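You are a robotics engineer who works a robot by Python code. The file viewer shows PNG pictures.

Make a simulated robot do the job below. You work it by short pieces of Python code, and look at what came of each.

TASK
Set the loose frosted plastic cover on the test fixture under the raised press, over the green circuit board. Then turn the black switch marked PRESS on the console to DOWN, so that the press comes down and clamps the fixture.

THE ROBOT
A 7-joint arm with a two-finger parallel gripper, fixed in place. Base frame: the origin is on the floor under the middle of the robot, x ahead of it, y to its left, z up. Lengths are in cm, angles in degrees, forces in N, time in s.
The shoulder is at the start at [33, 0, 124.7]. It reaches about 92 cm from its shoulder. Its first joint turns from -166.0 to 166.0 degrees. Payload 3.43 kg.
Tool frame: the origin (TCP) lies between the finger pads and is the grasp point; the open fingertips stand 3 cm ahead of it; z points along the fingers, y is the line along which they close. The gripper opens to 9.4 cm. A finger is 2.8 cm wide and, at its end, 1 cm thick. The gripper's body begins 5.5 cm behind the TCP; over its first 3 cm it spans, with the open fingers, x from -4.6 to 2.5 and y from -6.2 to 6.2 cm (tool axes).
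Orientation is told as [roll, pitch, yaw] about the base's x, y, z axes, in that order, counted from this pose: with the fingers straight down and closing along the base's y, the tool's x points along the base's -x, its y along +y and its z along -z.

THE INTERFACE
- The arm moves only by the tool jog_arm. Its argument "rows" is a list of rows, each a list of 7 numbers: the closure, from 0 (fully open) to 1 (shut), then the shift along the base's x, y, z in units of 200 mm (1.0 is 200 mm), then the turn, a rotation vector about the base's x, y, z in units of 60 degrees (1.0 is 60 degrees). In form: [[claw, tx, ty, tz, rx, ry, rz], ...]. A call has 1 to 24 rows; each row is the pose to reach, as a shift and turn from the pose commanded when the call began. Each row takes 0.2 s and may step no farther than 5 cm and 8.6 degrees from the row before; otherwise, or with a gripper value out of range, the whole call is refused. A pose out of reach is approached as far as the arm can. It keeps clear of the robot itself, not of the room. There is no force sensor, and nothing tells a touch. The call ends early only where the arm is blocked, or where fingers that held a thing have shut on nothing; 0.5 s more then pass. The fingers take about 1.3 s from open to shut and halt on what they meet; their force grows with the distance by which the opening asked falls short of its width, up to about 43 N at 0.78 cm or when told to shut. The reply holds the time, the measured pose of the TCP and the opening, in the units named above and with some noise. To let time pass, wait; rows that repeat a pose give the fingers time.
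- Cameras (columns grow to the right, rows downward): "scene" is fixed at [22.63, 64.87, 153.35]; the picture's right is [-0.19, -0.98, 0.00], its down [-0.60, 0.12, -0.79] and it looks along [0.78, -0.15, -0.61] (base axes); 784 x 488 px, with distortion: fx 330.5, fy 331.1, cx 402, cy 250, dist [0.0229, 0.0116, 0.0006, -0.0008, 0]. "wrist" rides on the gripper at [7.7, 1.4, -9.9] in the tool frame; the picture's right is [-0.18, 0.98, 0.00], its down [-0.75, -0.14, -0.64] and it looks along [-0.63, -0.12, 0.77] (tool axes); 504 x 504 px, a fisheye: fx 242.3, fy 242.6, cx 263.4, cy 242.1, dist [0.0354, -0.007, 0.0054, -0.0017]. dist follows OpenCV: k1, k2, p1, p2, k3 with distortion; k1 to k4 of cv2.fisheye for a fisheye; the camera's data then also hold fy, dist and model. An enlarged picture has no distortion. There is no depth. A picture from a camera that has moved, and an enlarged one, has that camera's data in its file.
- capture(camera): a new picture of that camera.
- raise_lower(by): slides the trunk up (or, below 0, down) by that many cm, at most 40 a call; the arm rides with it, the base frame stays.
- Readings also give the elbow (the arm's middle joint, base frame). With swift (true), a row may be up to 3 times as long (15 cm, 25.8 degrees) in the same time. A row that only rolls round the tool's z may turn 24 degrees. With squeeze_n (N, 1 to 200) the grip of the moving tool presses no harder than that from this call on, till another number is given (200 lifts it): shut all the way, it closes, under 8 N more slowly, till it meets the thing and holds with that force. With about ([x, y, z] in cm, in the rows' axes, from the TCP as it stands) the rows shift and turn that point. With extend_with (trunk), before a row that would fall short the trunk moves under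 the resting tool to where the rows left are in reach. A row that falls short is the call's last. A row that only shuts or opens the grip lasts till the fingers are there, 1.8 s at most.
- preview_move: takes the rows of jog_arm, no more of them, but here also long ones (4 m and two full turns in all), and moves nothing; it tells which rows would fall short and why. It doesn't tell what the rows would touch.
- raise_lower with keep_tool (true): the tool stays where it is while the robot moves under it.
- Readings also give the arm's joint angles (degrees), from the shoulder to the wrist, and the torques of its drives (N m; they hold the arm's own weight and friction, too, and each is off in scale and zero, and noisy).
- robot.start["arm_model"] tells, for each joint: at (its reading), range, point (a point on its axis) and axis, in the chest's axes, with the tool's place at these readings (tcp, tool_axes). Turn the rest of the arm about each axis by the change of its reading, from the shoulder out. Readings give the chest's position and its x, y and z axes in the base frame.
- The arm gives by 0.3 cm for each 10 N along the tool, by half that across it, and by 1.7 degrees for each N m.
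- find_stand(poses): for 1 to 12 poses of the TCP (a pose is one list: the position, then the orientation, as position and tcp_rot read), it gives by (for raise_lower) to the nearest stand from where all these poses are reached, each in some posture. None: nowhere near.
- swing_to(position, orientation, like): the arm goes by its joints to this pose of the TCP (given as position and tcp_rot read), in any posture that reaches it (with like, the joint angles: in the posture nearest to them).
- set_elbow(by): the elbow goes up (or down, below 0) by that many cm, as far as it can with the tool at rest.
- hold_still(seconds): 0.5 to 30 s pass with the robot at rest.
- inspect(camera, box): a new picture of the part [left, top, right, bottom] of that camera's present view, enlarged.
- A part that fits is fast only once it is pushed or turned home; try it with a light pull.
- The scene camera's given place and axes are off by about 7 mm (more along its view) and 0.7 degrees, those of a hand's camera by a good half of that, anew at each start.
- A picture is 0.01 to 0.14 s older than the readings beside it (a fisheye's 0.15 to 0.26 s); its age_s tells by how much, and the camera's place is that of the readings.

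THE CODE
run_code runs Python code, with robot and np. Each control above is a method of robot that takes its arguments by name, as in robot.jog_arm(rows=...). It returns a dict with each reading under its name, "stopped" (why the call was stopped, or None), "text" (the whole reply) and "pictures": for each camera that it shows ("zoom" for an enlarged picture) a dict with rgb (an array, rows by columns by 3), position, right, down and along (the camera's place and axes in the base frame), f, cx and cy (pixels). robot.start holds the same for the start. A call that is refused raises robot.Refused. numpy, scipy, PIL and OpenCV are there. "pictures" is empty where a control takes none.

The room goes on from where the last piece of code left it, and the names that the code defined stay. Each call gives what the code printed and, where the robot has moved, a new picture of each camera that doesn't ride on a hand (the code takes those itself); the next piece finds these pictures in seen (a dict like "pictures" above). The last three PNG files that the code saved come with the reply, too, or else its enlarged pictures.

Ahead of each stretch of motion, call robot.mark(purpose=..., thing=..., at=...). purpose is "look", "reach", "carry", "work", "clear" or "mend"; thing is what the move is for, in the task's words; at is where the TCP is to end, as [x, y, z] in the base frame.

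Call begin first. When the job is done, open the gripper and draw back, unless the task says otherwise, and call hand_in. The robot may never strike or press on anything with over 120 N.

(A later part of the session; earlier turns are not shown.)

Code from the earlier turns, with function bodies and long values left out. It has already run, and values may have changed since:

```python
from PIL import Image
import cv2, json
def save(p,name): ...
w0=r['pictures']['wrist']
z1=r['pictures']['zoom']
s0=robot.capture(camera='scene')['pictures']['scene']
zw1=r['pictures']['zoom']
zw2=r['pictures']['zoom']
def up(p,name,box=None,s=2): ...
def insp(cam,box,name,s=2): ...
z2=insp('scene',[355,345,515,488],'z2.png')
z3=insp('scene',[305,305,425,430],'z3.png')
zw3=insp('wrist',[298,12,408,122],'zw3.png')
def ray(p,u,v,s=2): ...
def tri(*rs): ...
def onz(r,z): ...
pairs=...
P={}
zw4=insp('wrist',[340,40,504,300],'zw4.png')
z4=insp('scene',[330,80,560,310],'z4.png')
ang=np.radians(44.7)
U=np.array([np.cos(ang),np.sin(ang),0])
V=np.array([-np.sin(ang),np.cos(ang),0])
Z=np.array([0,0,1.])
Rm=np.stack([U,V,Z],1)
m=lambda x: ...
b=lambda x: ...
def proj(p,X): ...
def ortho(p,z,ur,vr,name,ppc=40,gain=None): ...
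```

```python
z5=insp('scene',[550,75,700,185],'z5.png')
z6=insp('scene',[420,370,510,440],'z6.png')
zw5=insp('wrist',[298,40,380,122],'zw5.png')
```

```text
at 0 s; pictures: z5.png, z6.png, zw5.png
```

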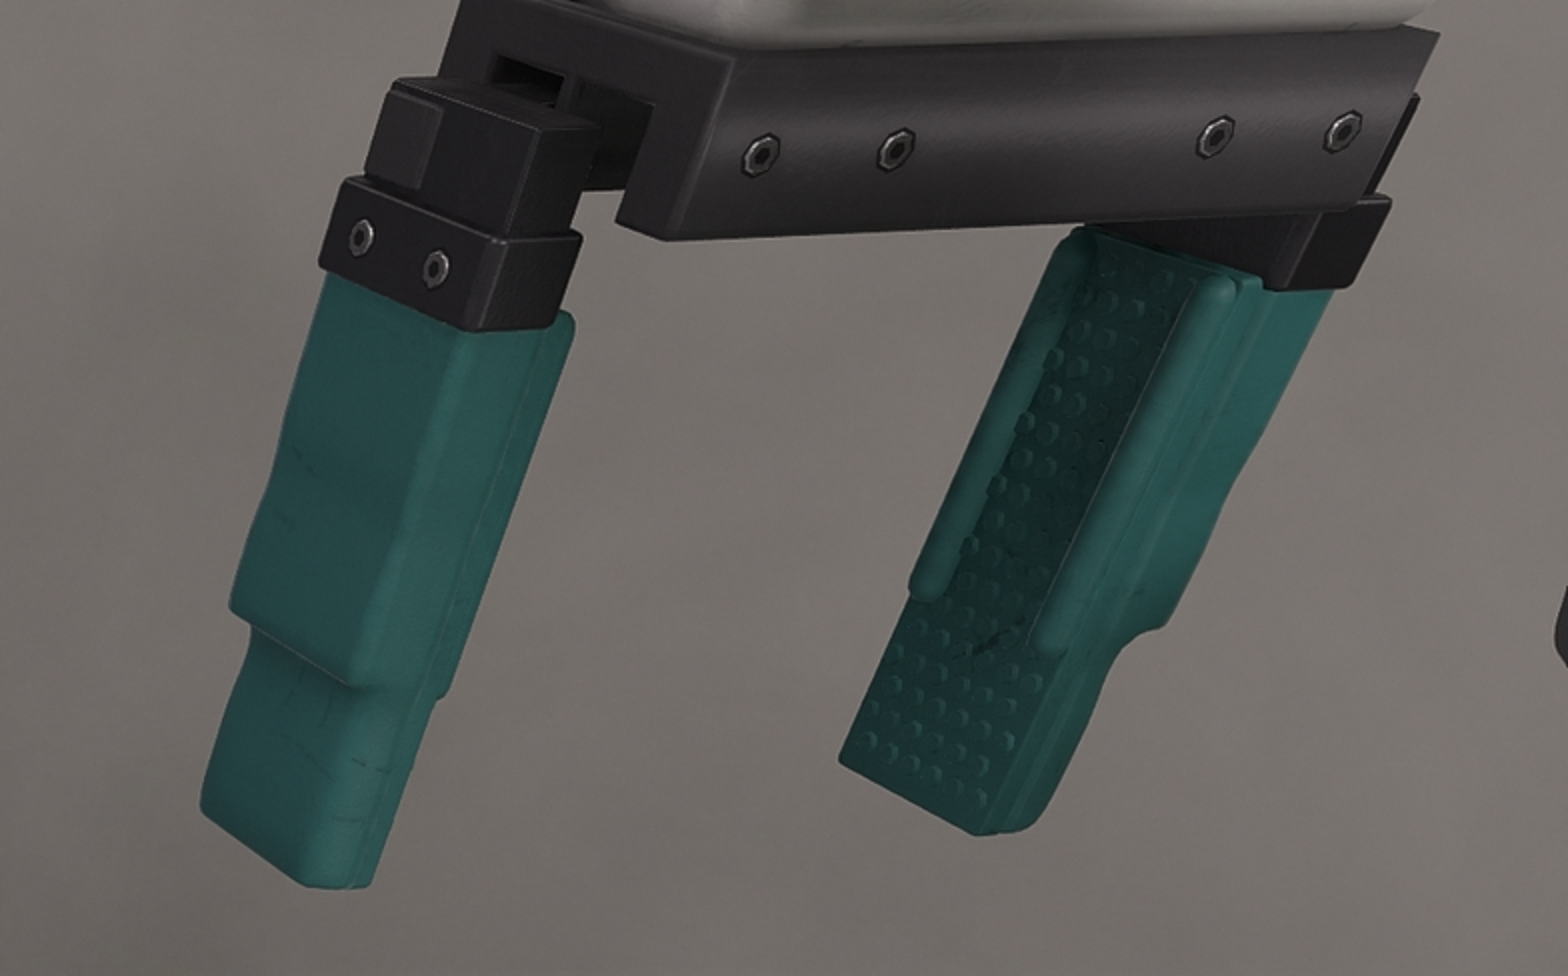

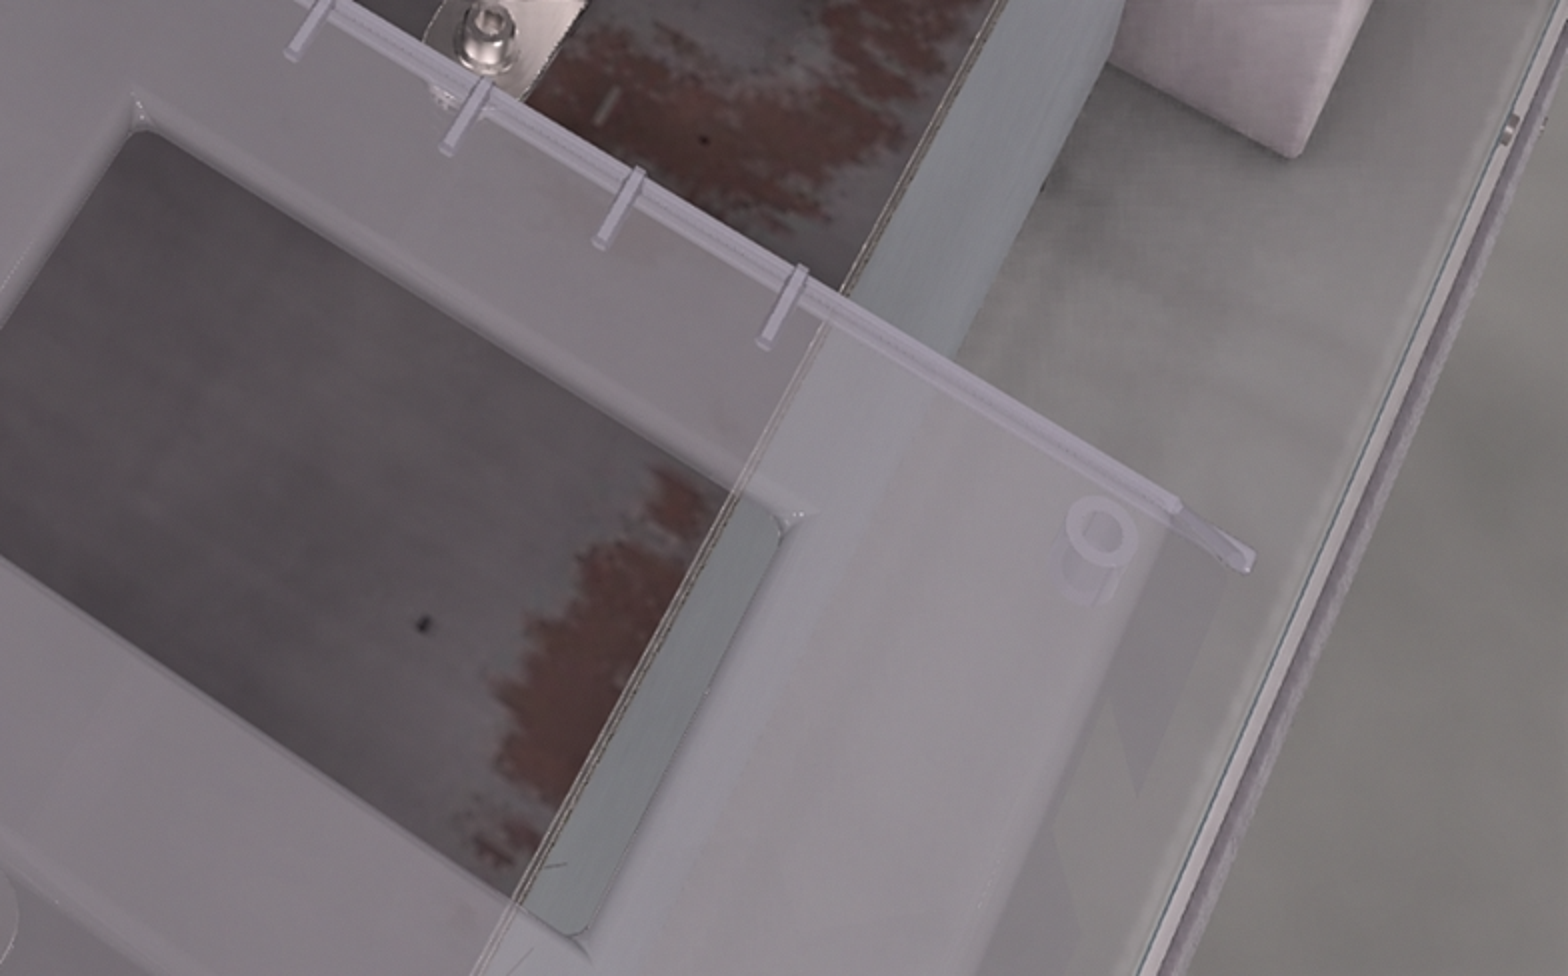

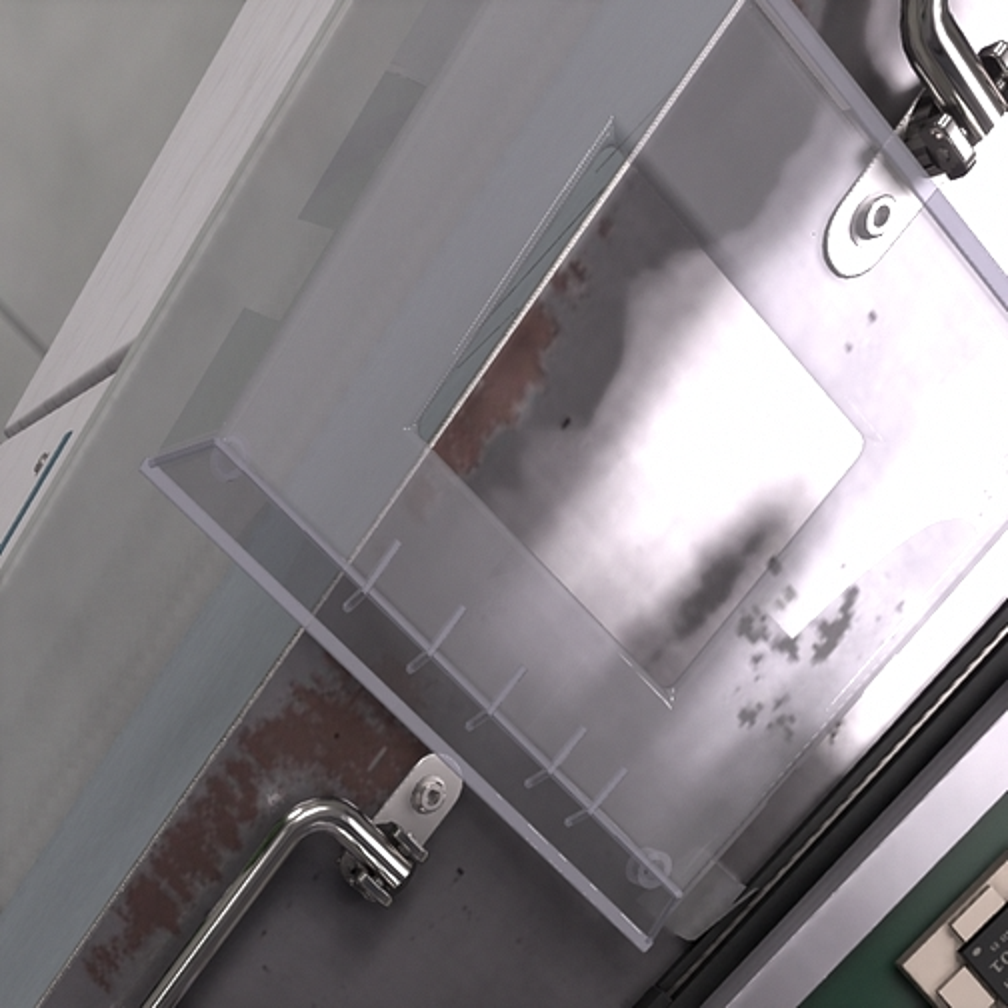

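```python
from scipy.spatial.transform import Rotation as Rot, Slerp
R0=np.diag([-1.,1,-1])
def Rof(rpy): return Rot.from_euler('xyz',rpy,degrees=True).as_matrix()@R0
def rpyof(R): return Rot.from_matrix(R@R0.T).as_euler('xyz',degrees=True)
def rot(ax,deg): return Rot.from_rotvec(np.asarray(ax,float)/np.linalg.norm(ax)*np.radians(deg)).as_matrix()
AM=robot.start['arm_model']
def fk(q,chest):
    R=np.eye(3);t=np.zeros(3);pts=[]
    for i in range(7):
        p=np.array(AM['point'][i]);pts.append(R@p+t)
        Ri=rot(AM['axis'][i],q[i]-AM['at'][i]); t=t+R@(p-Ri@p);R=R@Ri
    pts.append(R@np.array(AM['tcp'])+t)
    return np.array(pts)+chest, R@np.array(AM['tool_axes']).T
cmdP=np.array(robot.start['position'],float);cmdR=Rof([0,0,0]);cmdC=0.0
last=robot.start
def mkrows(wps,step=3.5,dstep=6.5):
    # wps: list of (P,R,claw)
    rows=[];p0,r0,c0=cmdP,cmdR,cmdC
    for w in wps:
        p,r,c=w[:3]; st=w[3] if len(w)>3 else step
        rv=Rot.from_matrix(r@r0.T).as_rotvec()
        n=max(1,int(np.ceil(max(np.linalg.norm(p-p0)/st,np.degrees(np.linalg.norm(rv))/dstep))))
        for i in range(1,n+1):
            f=i/n;pp=p0+(p-p0)*f;rr=Rot.from_rotvec(rv*f).as_matrix()@r0
            rows.append([float(c0+(c-c0)*f)]+list(map(float,(pp-cmdP)/20))+list(map(float,np.degrees(Rot.from_matrix(rr@cmdR.T).as_rotvec())/60)))
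        p0,r0,c0=p,r,c
    return rows
def show(r):
    print('stopped',r['stopped'],'t',r['time_s'],'m',m(r['position']),'rot',r['tcp_rot'],'w',r['width'],'\n q',r['joint angles'],'tau',r['joint torques'],'elbow m',m(r['elbow']),'chest',r['chest position'])
def go(wps,step=3.5,dstep=6.5,**kw):
    global cmdP,cmdR,cmdC,last
    rows=mkrows(wps,step,dstep); r=robot.jog_arm(rows=rows,**kw); last=r
    cmdP,cmdR,cmdC=np.array(wps[-1][0],float),wps[-1][1],wps[-1][2]
    show(r);print(' err',m(np.array(r['position'])-cmdP),np.degrees(Rot.from_matrix(Rof(r['tcp_rot'])@cmdR.T).as_rotvec())@Rm)
    if r['stopped']: print(r['text'])
    return r
Rs=Rof(robot.start['tcp_rot'])
camT=Rs.T@(w0['position']-np.array(robot.start['position'])); camR=Rs.T@np.stack([w0['right'],w0['down'],w0['along']],1)
def wcam(Pp,R):
    c=dict(w0);A=R@camR;c.update(position=Pp+R@camT,right=A[:,0],down=A[:,1],along=A[:,2]);return c
test=b(np.array([[86,1.5,110],[86,1.5,115],[86,1.5,120],[86,-8,110],[86,-8,120],[93,1.5,108],[74,2,96]]))
for pm,yaw,tilt in [((66,-12,116),10,10),((66,-12,116),0,15),((67,-12,112),15,20),((68,-10,108),20,25)]:
    R=rot(U,tilt)@rot(Z,yaw)@R0
    print(pm,yaw,tilt,m(R[:,2]),m(wcam(b(pm),R)['position']));print(proj(wcam(b(pm),R),test).round().tolist())
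    print(robot.preview_move(rows=mkrows([(b(pm),R,0.3)]))['text'])
```

```text
(66, -12, 116) 10 10 [ 0.    0.17 -0.98] [ 60.62  -8.2  126.77]
[[459.0, 228.0], [489.0, 252.0], [523.0, 283.0], [401.0, 281.0], [450.0, 349.0], [459.0, 250.0], [359.0, 123.0]]
every row is in reach
(66, -12, 116) 0 15 [ 0.    0.26 -0.97] [ 61.68  -8.33 127.28]
[[467.0, 198.0], [502.0, 215.0], [542.0, 238.0], [419.0, 264.0], [481.0, 322.0], [472.0, 222.0], [347.0, 116.0]]
every row is in reach
(67, -12, 112) 15 20 [ 0.    0.34 -0.94] [ 61.15 -10.59 123.1 ]
[[454.0, 247.0], [489.0, 269.0], [527.0, 296.0], [398.0, 308.0], [462.0, 374.0], [448.0, 270.0], [344.0, 140.0]]
every row is in reach
(68, -10, 108) 20 25 [ 0.    0.42 -0.91] [ 61.73 -10.04 118.96]
[[452.0, 280.0], [490.0, 305.0], [531.0, 333.0], [391.0, 347.0], [463.0, 421.0], [440.0, 300.0], [335.0, 159.0]]
every row is in reach
at 0 s; pictures: scene
```

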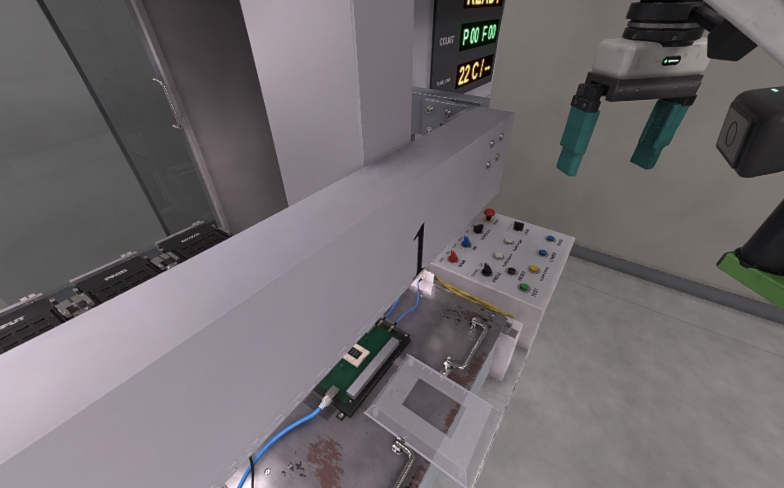

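```python
pt=b((65.5,-10,114));R=rot(U,15)@R0
robot.mark(purpose='reach',thing='frosted plastic cover',at=list(map(float,pt)))
r=go([(pt,R,0.3)],step=4)
w1=robot.capture(camera='wrist')['pictures']['wrist'];up(w1,'w1.png')
a1=insp('wrist',[270,30,440,200],'a1.png')
a2=insp('wrist',[370,110,504,330],'a2.png')
```

```text
stopped None t 1.9 m [ 65.6   -9.99 113.89] rot [10.7, 10.5, 1.0] w 6.58 
 q [-109.7, 102.7, 85.0, 104.3, -92.0, -101.1, 5.9] tau [1.08, 18.21, -8.84, -3.87, -0.81, -0.05, 0.04] elbow m [ 42.21   8.25 133.16] chest [33.0, 0.02, 124.84]
 err [ 0.1   0.01 -0.11] [-0.05  0.06  0.02]
at 2 s; pictures: scene, w1.png, a1.png, a2.png
```

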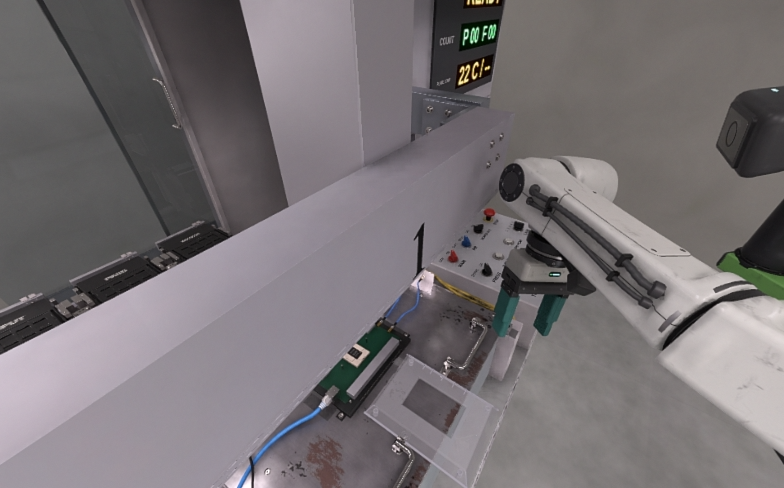

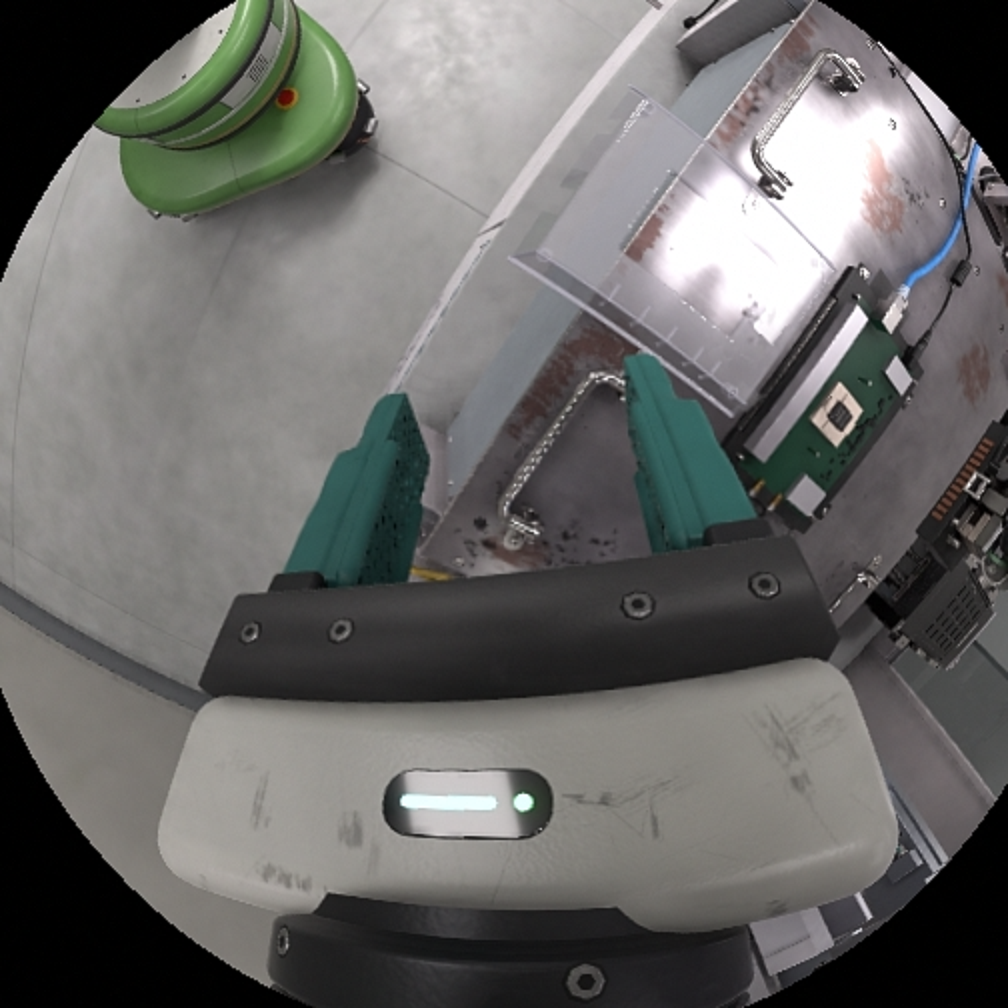

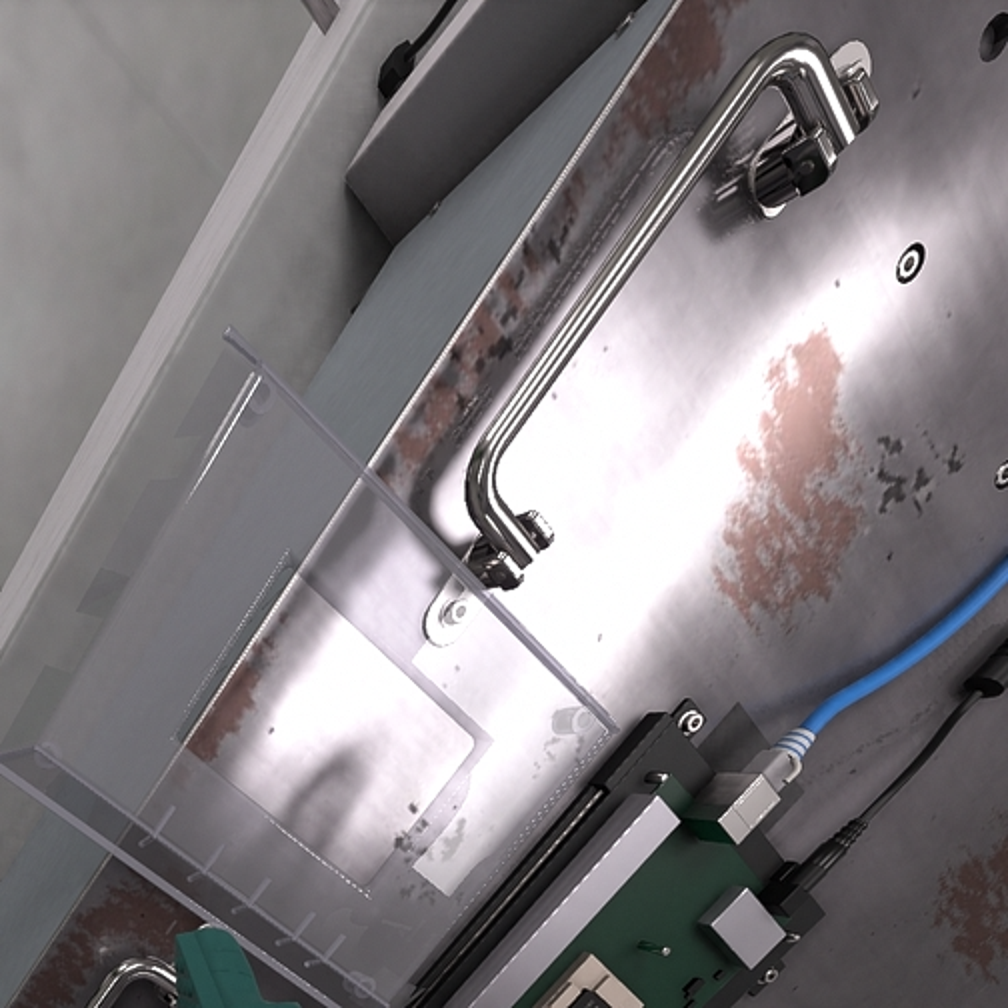

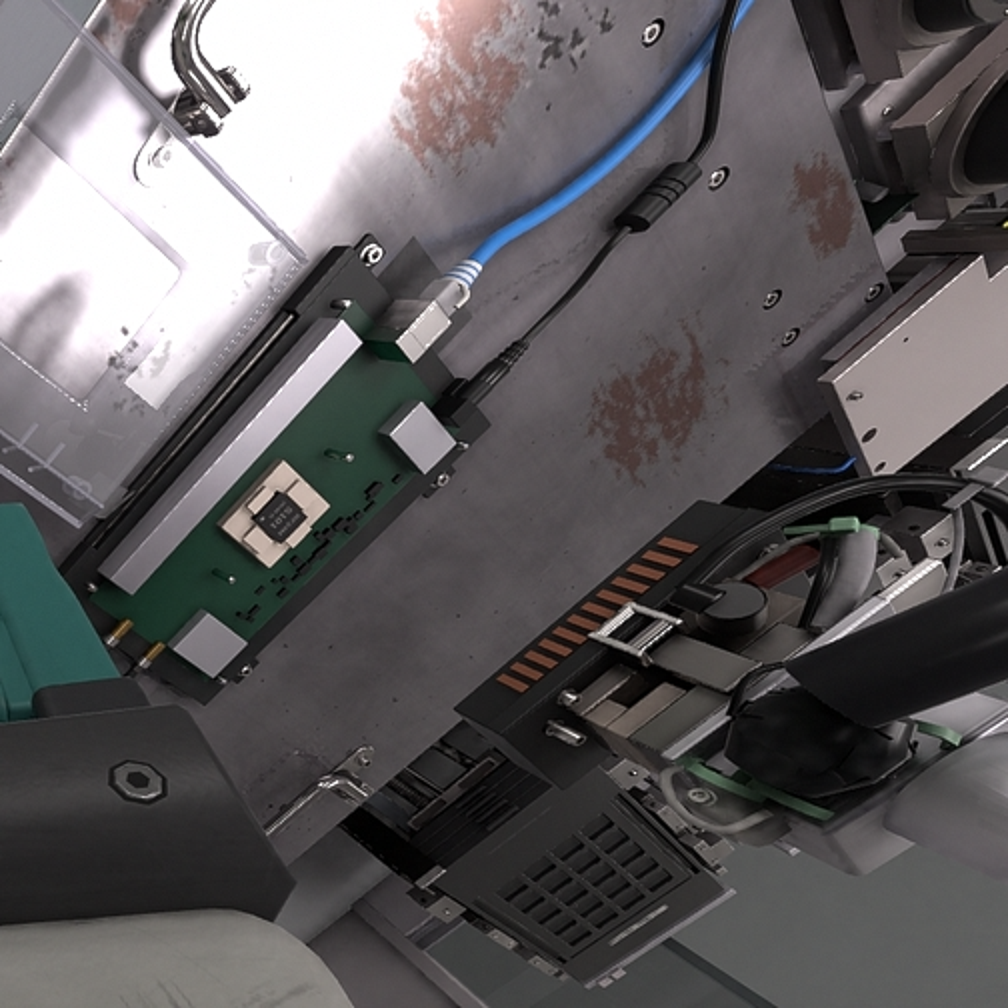

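```python
for k,(a,c) in {'prR':((zw1,457,795),(a2,455,708)),'prL':((zw1,738,548),(a2,693,503)),'finR':((zw1,503,755),(a2,497,681)),'finL':((zw1,692,588),(a2,673,537)),
 'pinFL':((zw1,517,339),(a2,346,305)),'pinBL':((zw1,666,555),(a2,465,446)),'pinBR':((zw1,302,878),(a2,246,669)),'pinFR':((zw1,147,727),(a2,92,588)),'postL':((zw1,494,559),(a2,349,457)),'postR':((zw1,321,725),(a2,232,580))}.items():
    x,e=tri(ray(*a),ray(*c));print(k,m(x),e)
def view(ps,target,name,fov=60,size=(1200,900),gain=None,upv=Z):
    o=np.array(ps[0]['position']);f=b(target)-o;f/=np.linalg.norm(f);rt=np.cross(f,upv);rt/=np.linalg.norm(rt);dn=np.cross(f,rt)
    F=size[0]/2/np.tan(np.radians(fov/2));xx,yy=np.meshgrid(np.arange(size[0])-size[0]/2,np.arange(size[1])-size[1]/2)
    X=o+10*(f+xx[...,None]/F*rt+yy[...,None]/F*dn);out=np.zeros((size[1],size[0],3),np.uint8)
    for p in ps:
        uv=proj(p,X-o+np.array(p['position'])).astype(np.float32);h,w=p['rgb'].shape[:2]
        im=cv2.remap(np.asarray(p['rgb']).astype(np.uint8),uv[...,0],uv[...,1],cv2.INTER_CUBIC)
        ok=(uv[...,0]>1)&(uv[...,0]<w-2)&(uv[...,1]>1)&(uv[...,1]<h-2);out[ok]=im[ok]
    if gain: out=np.clip((out.astype(float)-gain[0])*255/(gain[1]-gain[0]),0,255).astype(np.uint8)
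    Image.fromarray(out).save(name)
    return dict(rgb=out,position=o,right=rt,down=dn,along=f,f=F,cx=size[0]/2,cy=size[1]/2)
zz=lambda box,cam='wrist': robot.inspect(camera=cam,box=box)['pictures']['zoom']
a3=zz([400,90,504,420]); a4=zz([430,200,504,340])
v1=view([a3,a2,a4],(88,0,112),'v1.png',fov=70,gain=(0,200))
a5=zz([250,80,330,160]);a6=zz([300,130,380,210]);a7=zz([280,40,360,120]);a8=zz([340,90,420,170])
v2=view([w1,a1,a5,a6,a7,a8],(73,2,95),'v2.png',fov=40,size=(1200,1200),gain=(30,230))
```

```text
prR [ 90.25  -2.92 109.47] 0.17470890847490667
prL [ 90.18   5.6  109.48] 0.001751823415463305
finR [ 89.95  -1.51 109.85] 0.03466613391047946
finL [ 89.66   4.19 110.12] 0.18170462146908808
pinFL [86.92  9.33 96.  ] 0.07199262543333226
pinBL [98.66  9.34 95.99] 0.06919182972306205
pinBR [98.25 -6.07 96.49] 1.3635073276086058
pinFR [86.97 -6.66 95.68] 0.08350698707623656
postL [92.62  5.12 96.7 ] 0.11578991836289561
postR [92.5  -2.37 96.82] 0.11392992897487111
at 2 s; pictures: v1.png, v2.png
```

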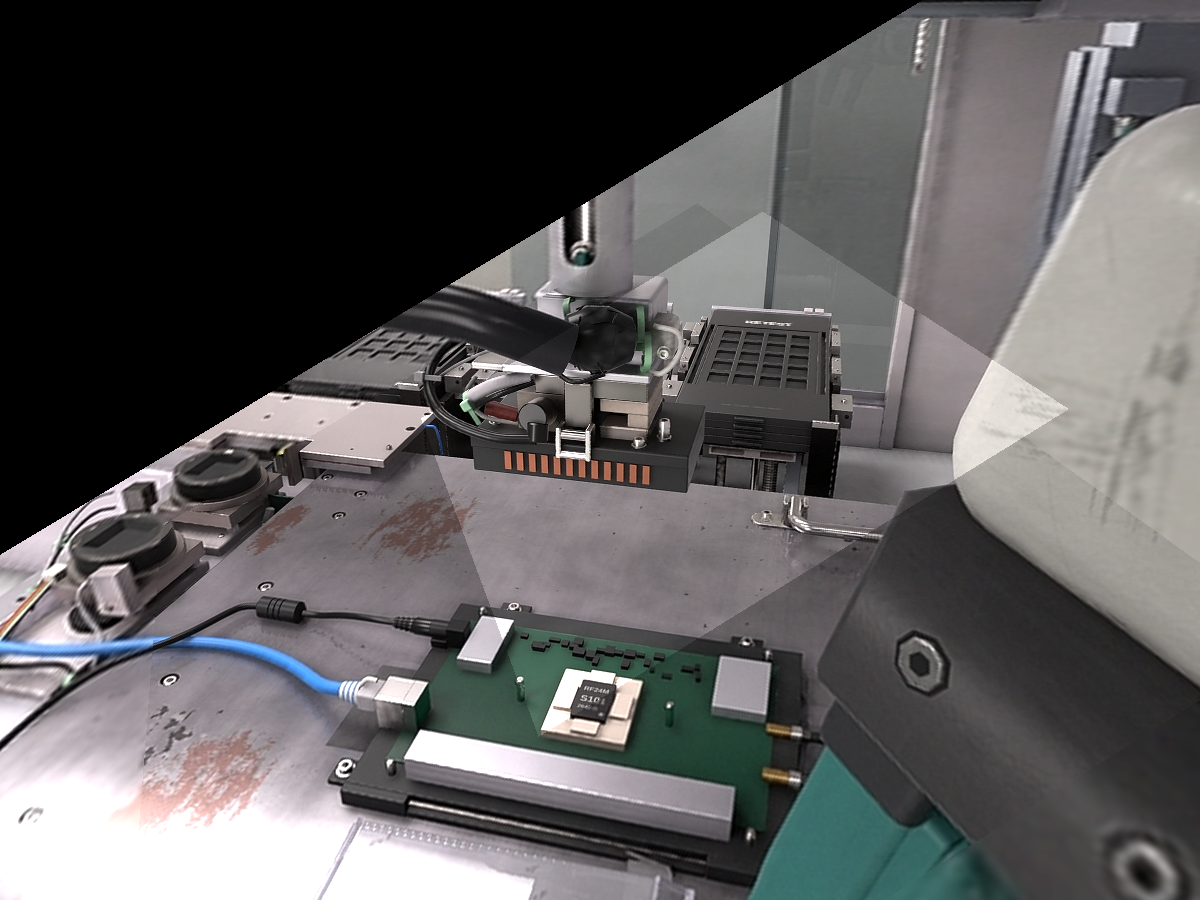

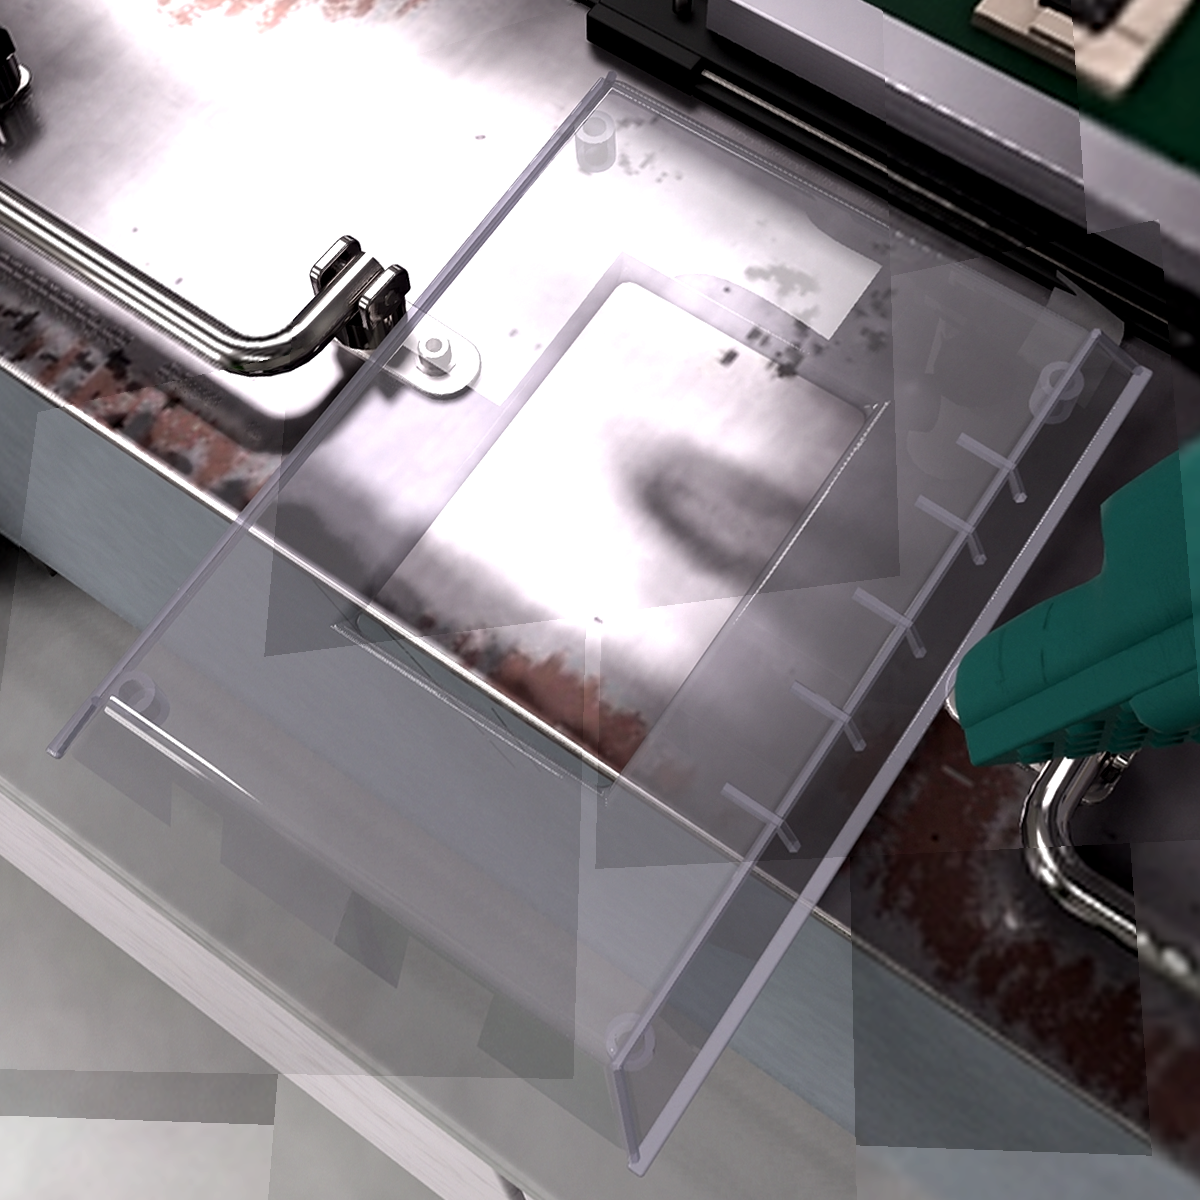

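```python
print(proj(s0,w0['position']),proj(s0,w1['position']))
z7=insp('scene',[470,140,680,345],'z7.png')
up(s0,'s0.png',box=(540,0,784,190),s=6)
```

```text
[711.53  50.7 ] [572.   284.47]
at 2 s; pictures: z7.png, s0.png
```

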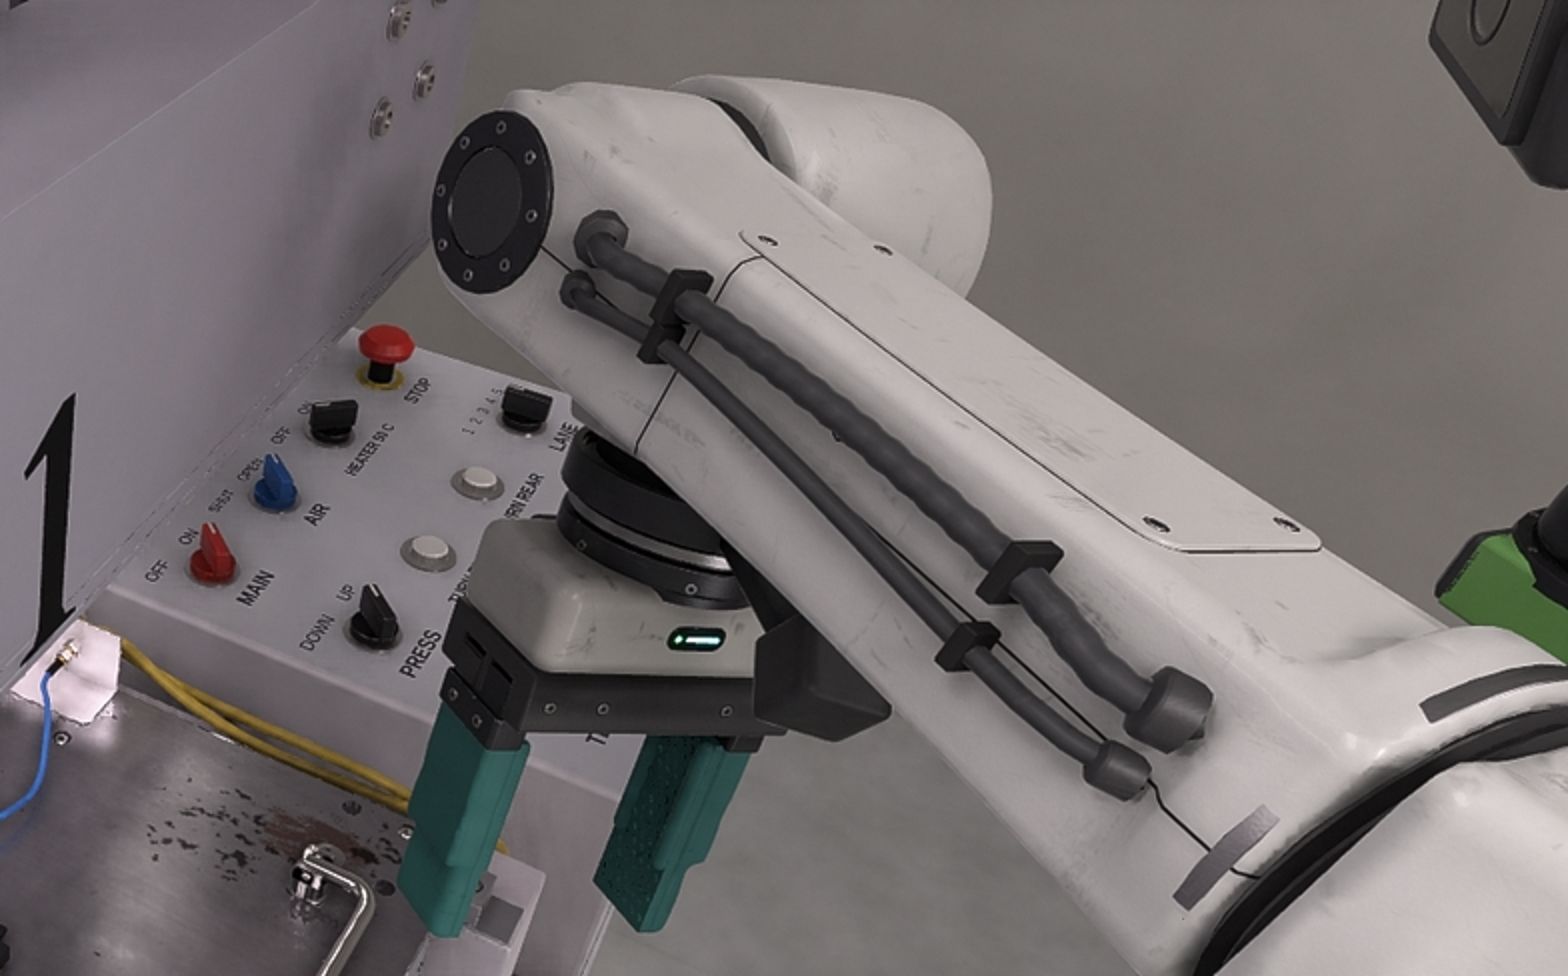

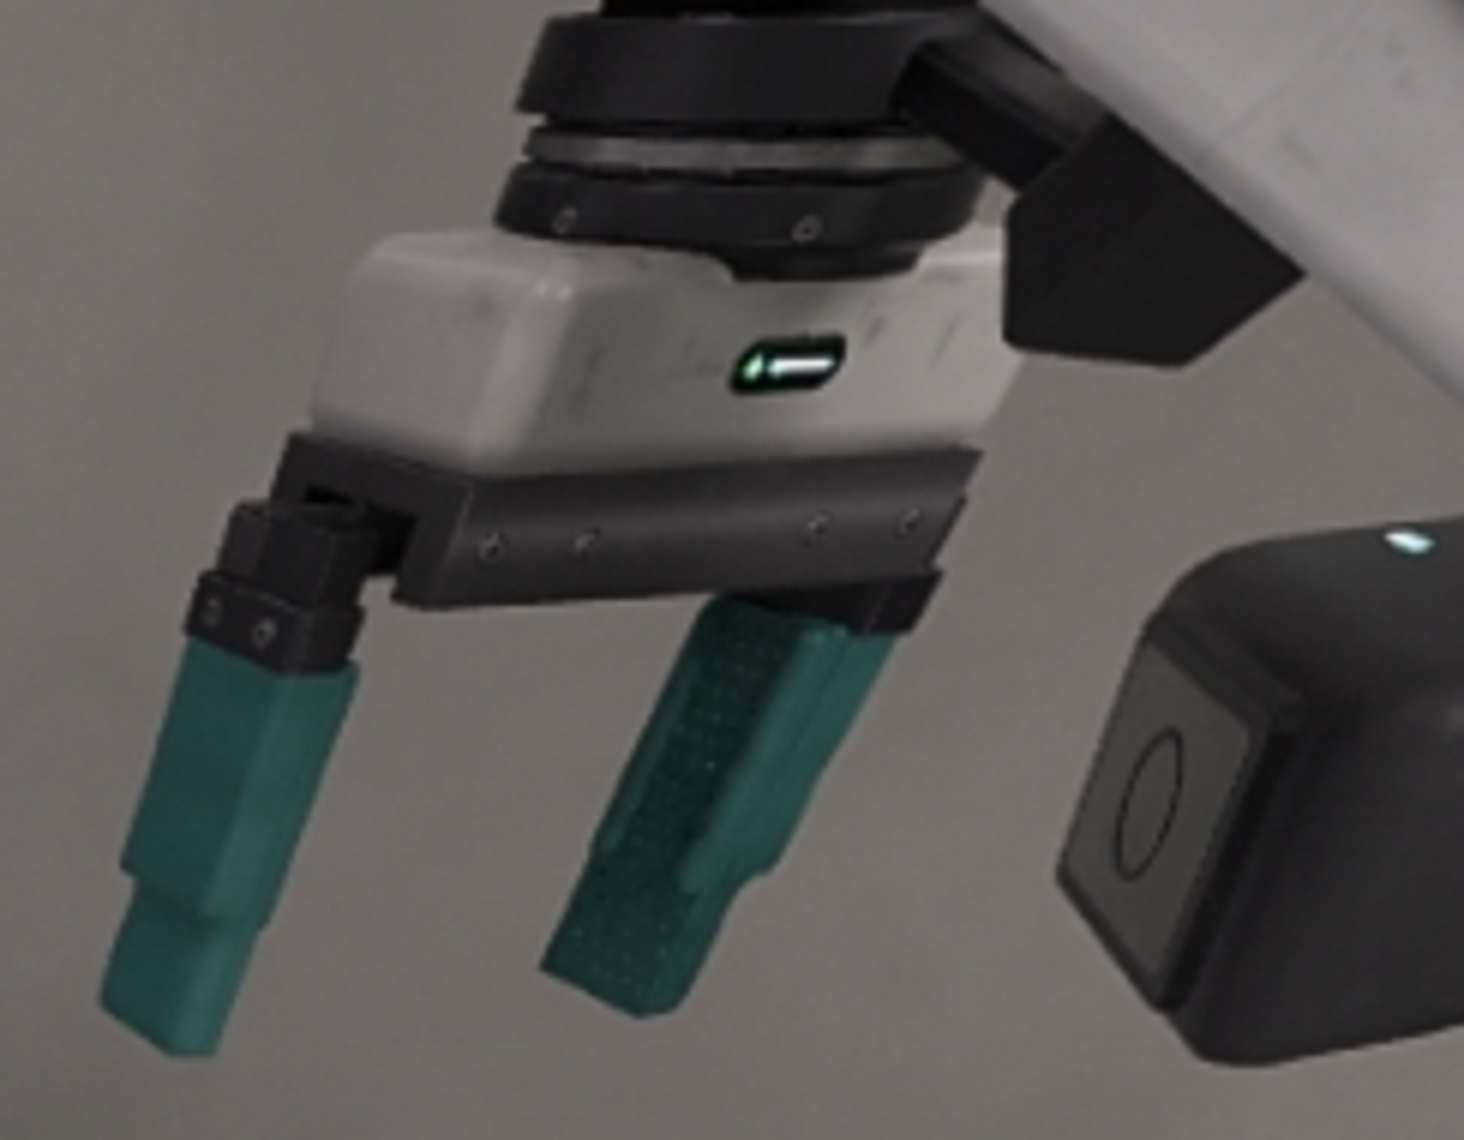

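```python
a9=insp('wrist',[385,120,470,205],'a9.png')
a10=insp('wrist',[355,185,440,270],'a10.png')
a11=insp('wrist',[220,170,330,290],'a11.png')
```

```text
at 2 s; pictures: a9.png, a10.png, a11.png
```

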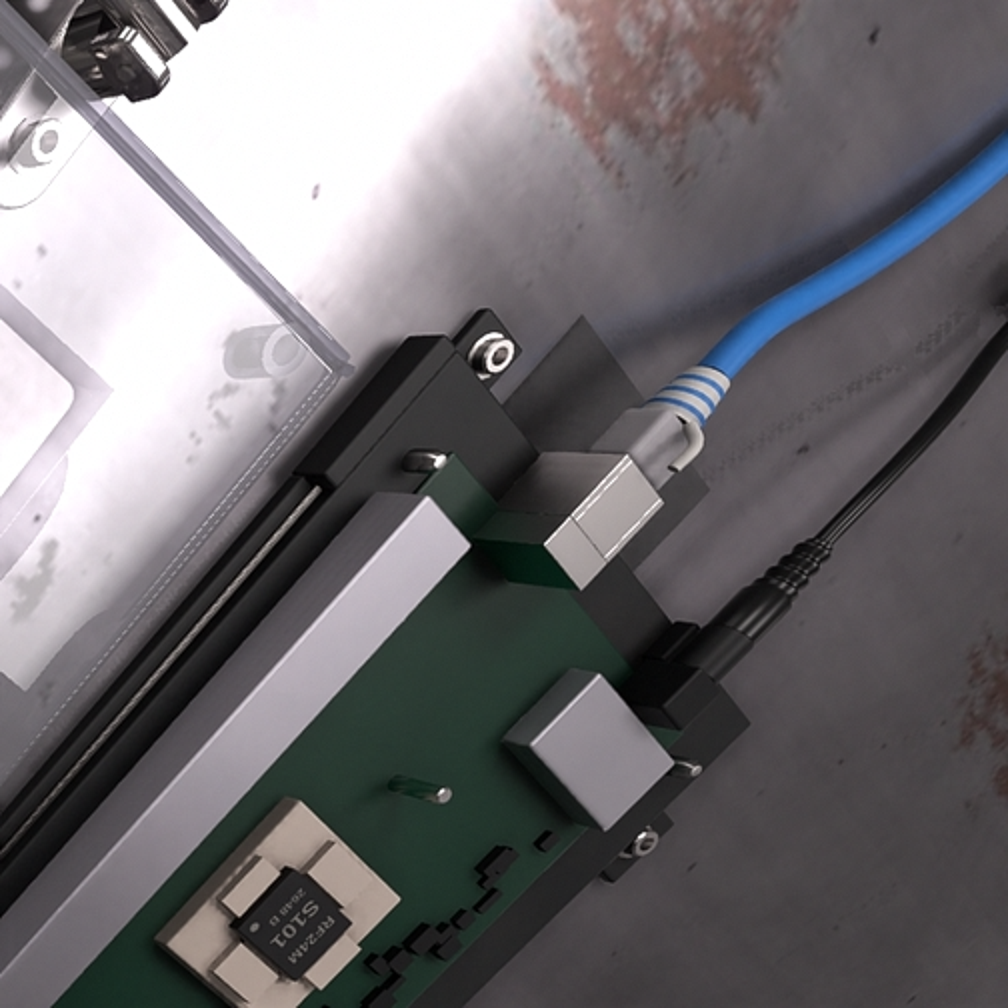

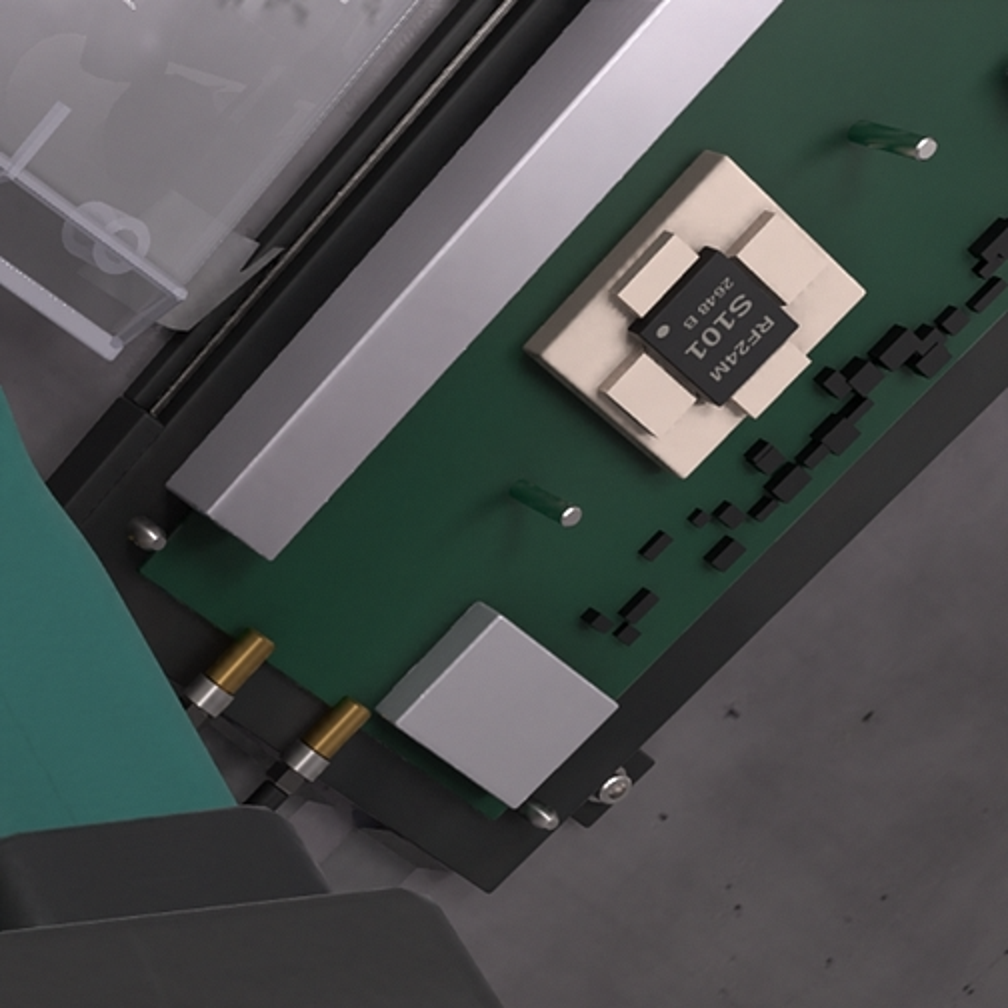

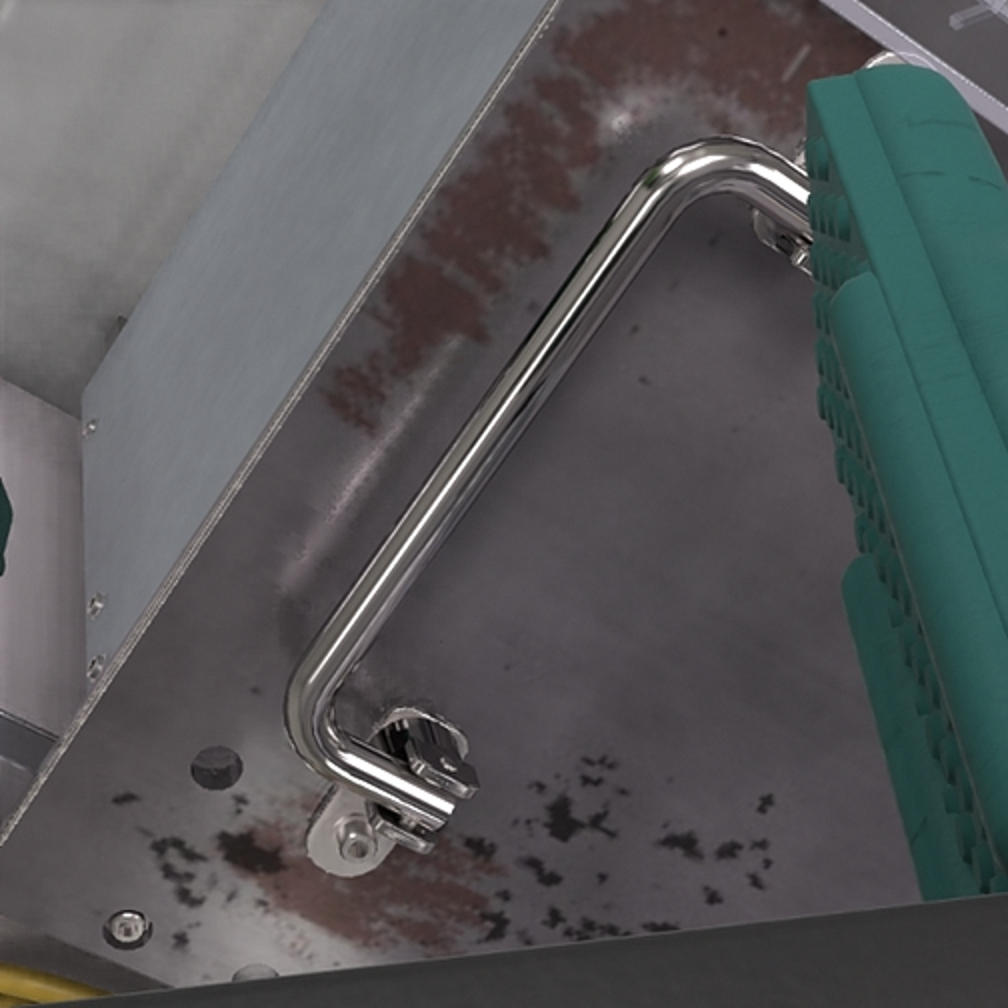

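```python
z8=insp('scene',[430,295,540,385],'z8.png')
a12=insp('wrist',[110,160,400,400],'a12.png')
up(v2,'v2.png',s=1)
```

```text
at 2 s; pictures: z8.png, a12.png, v2.png
```

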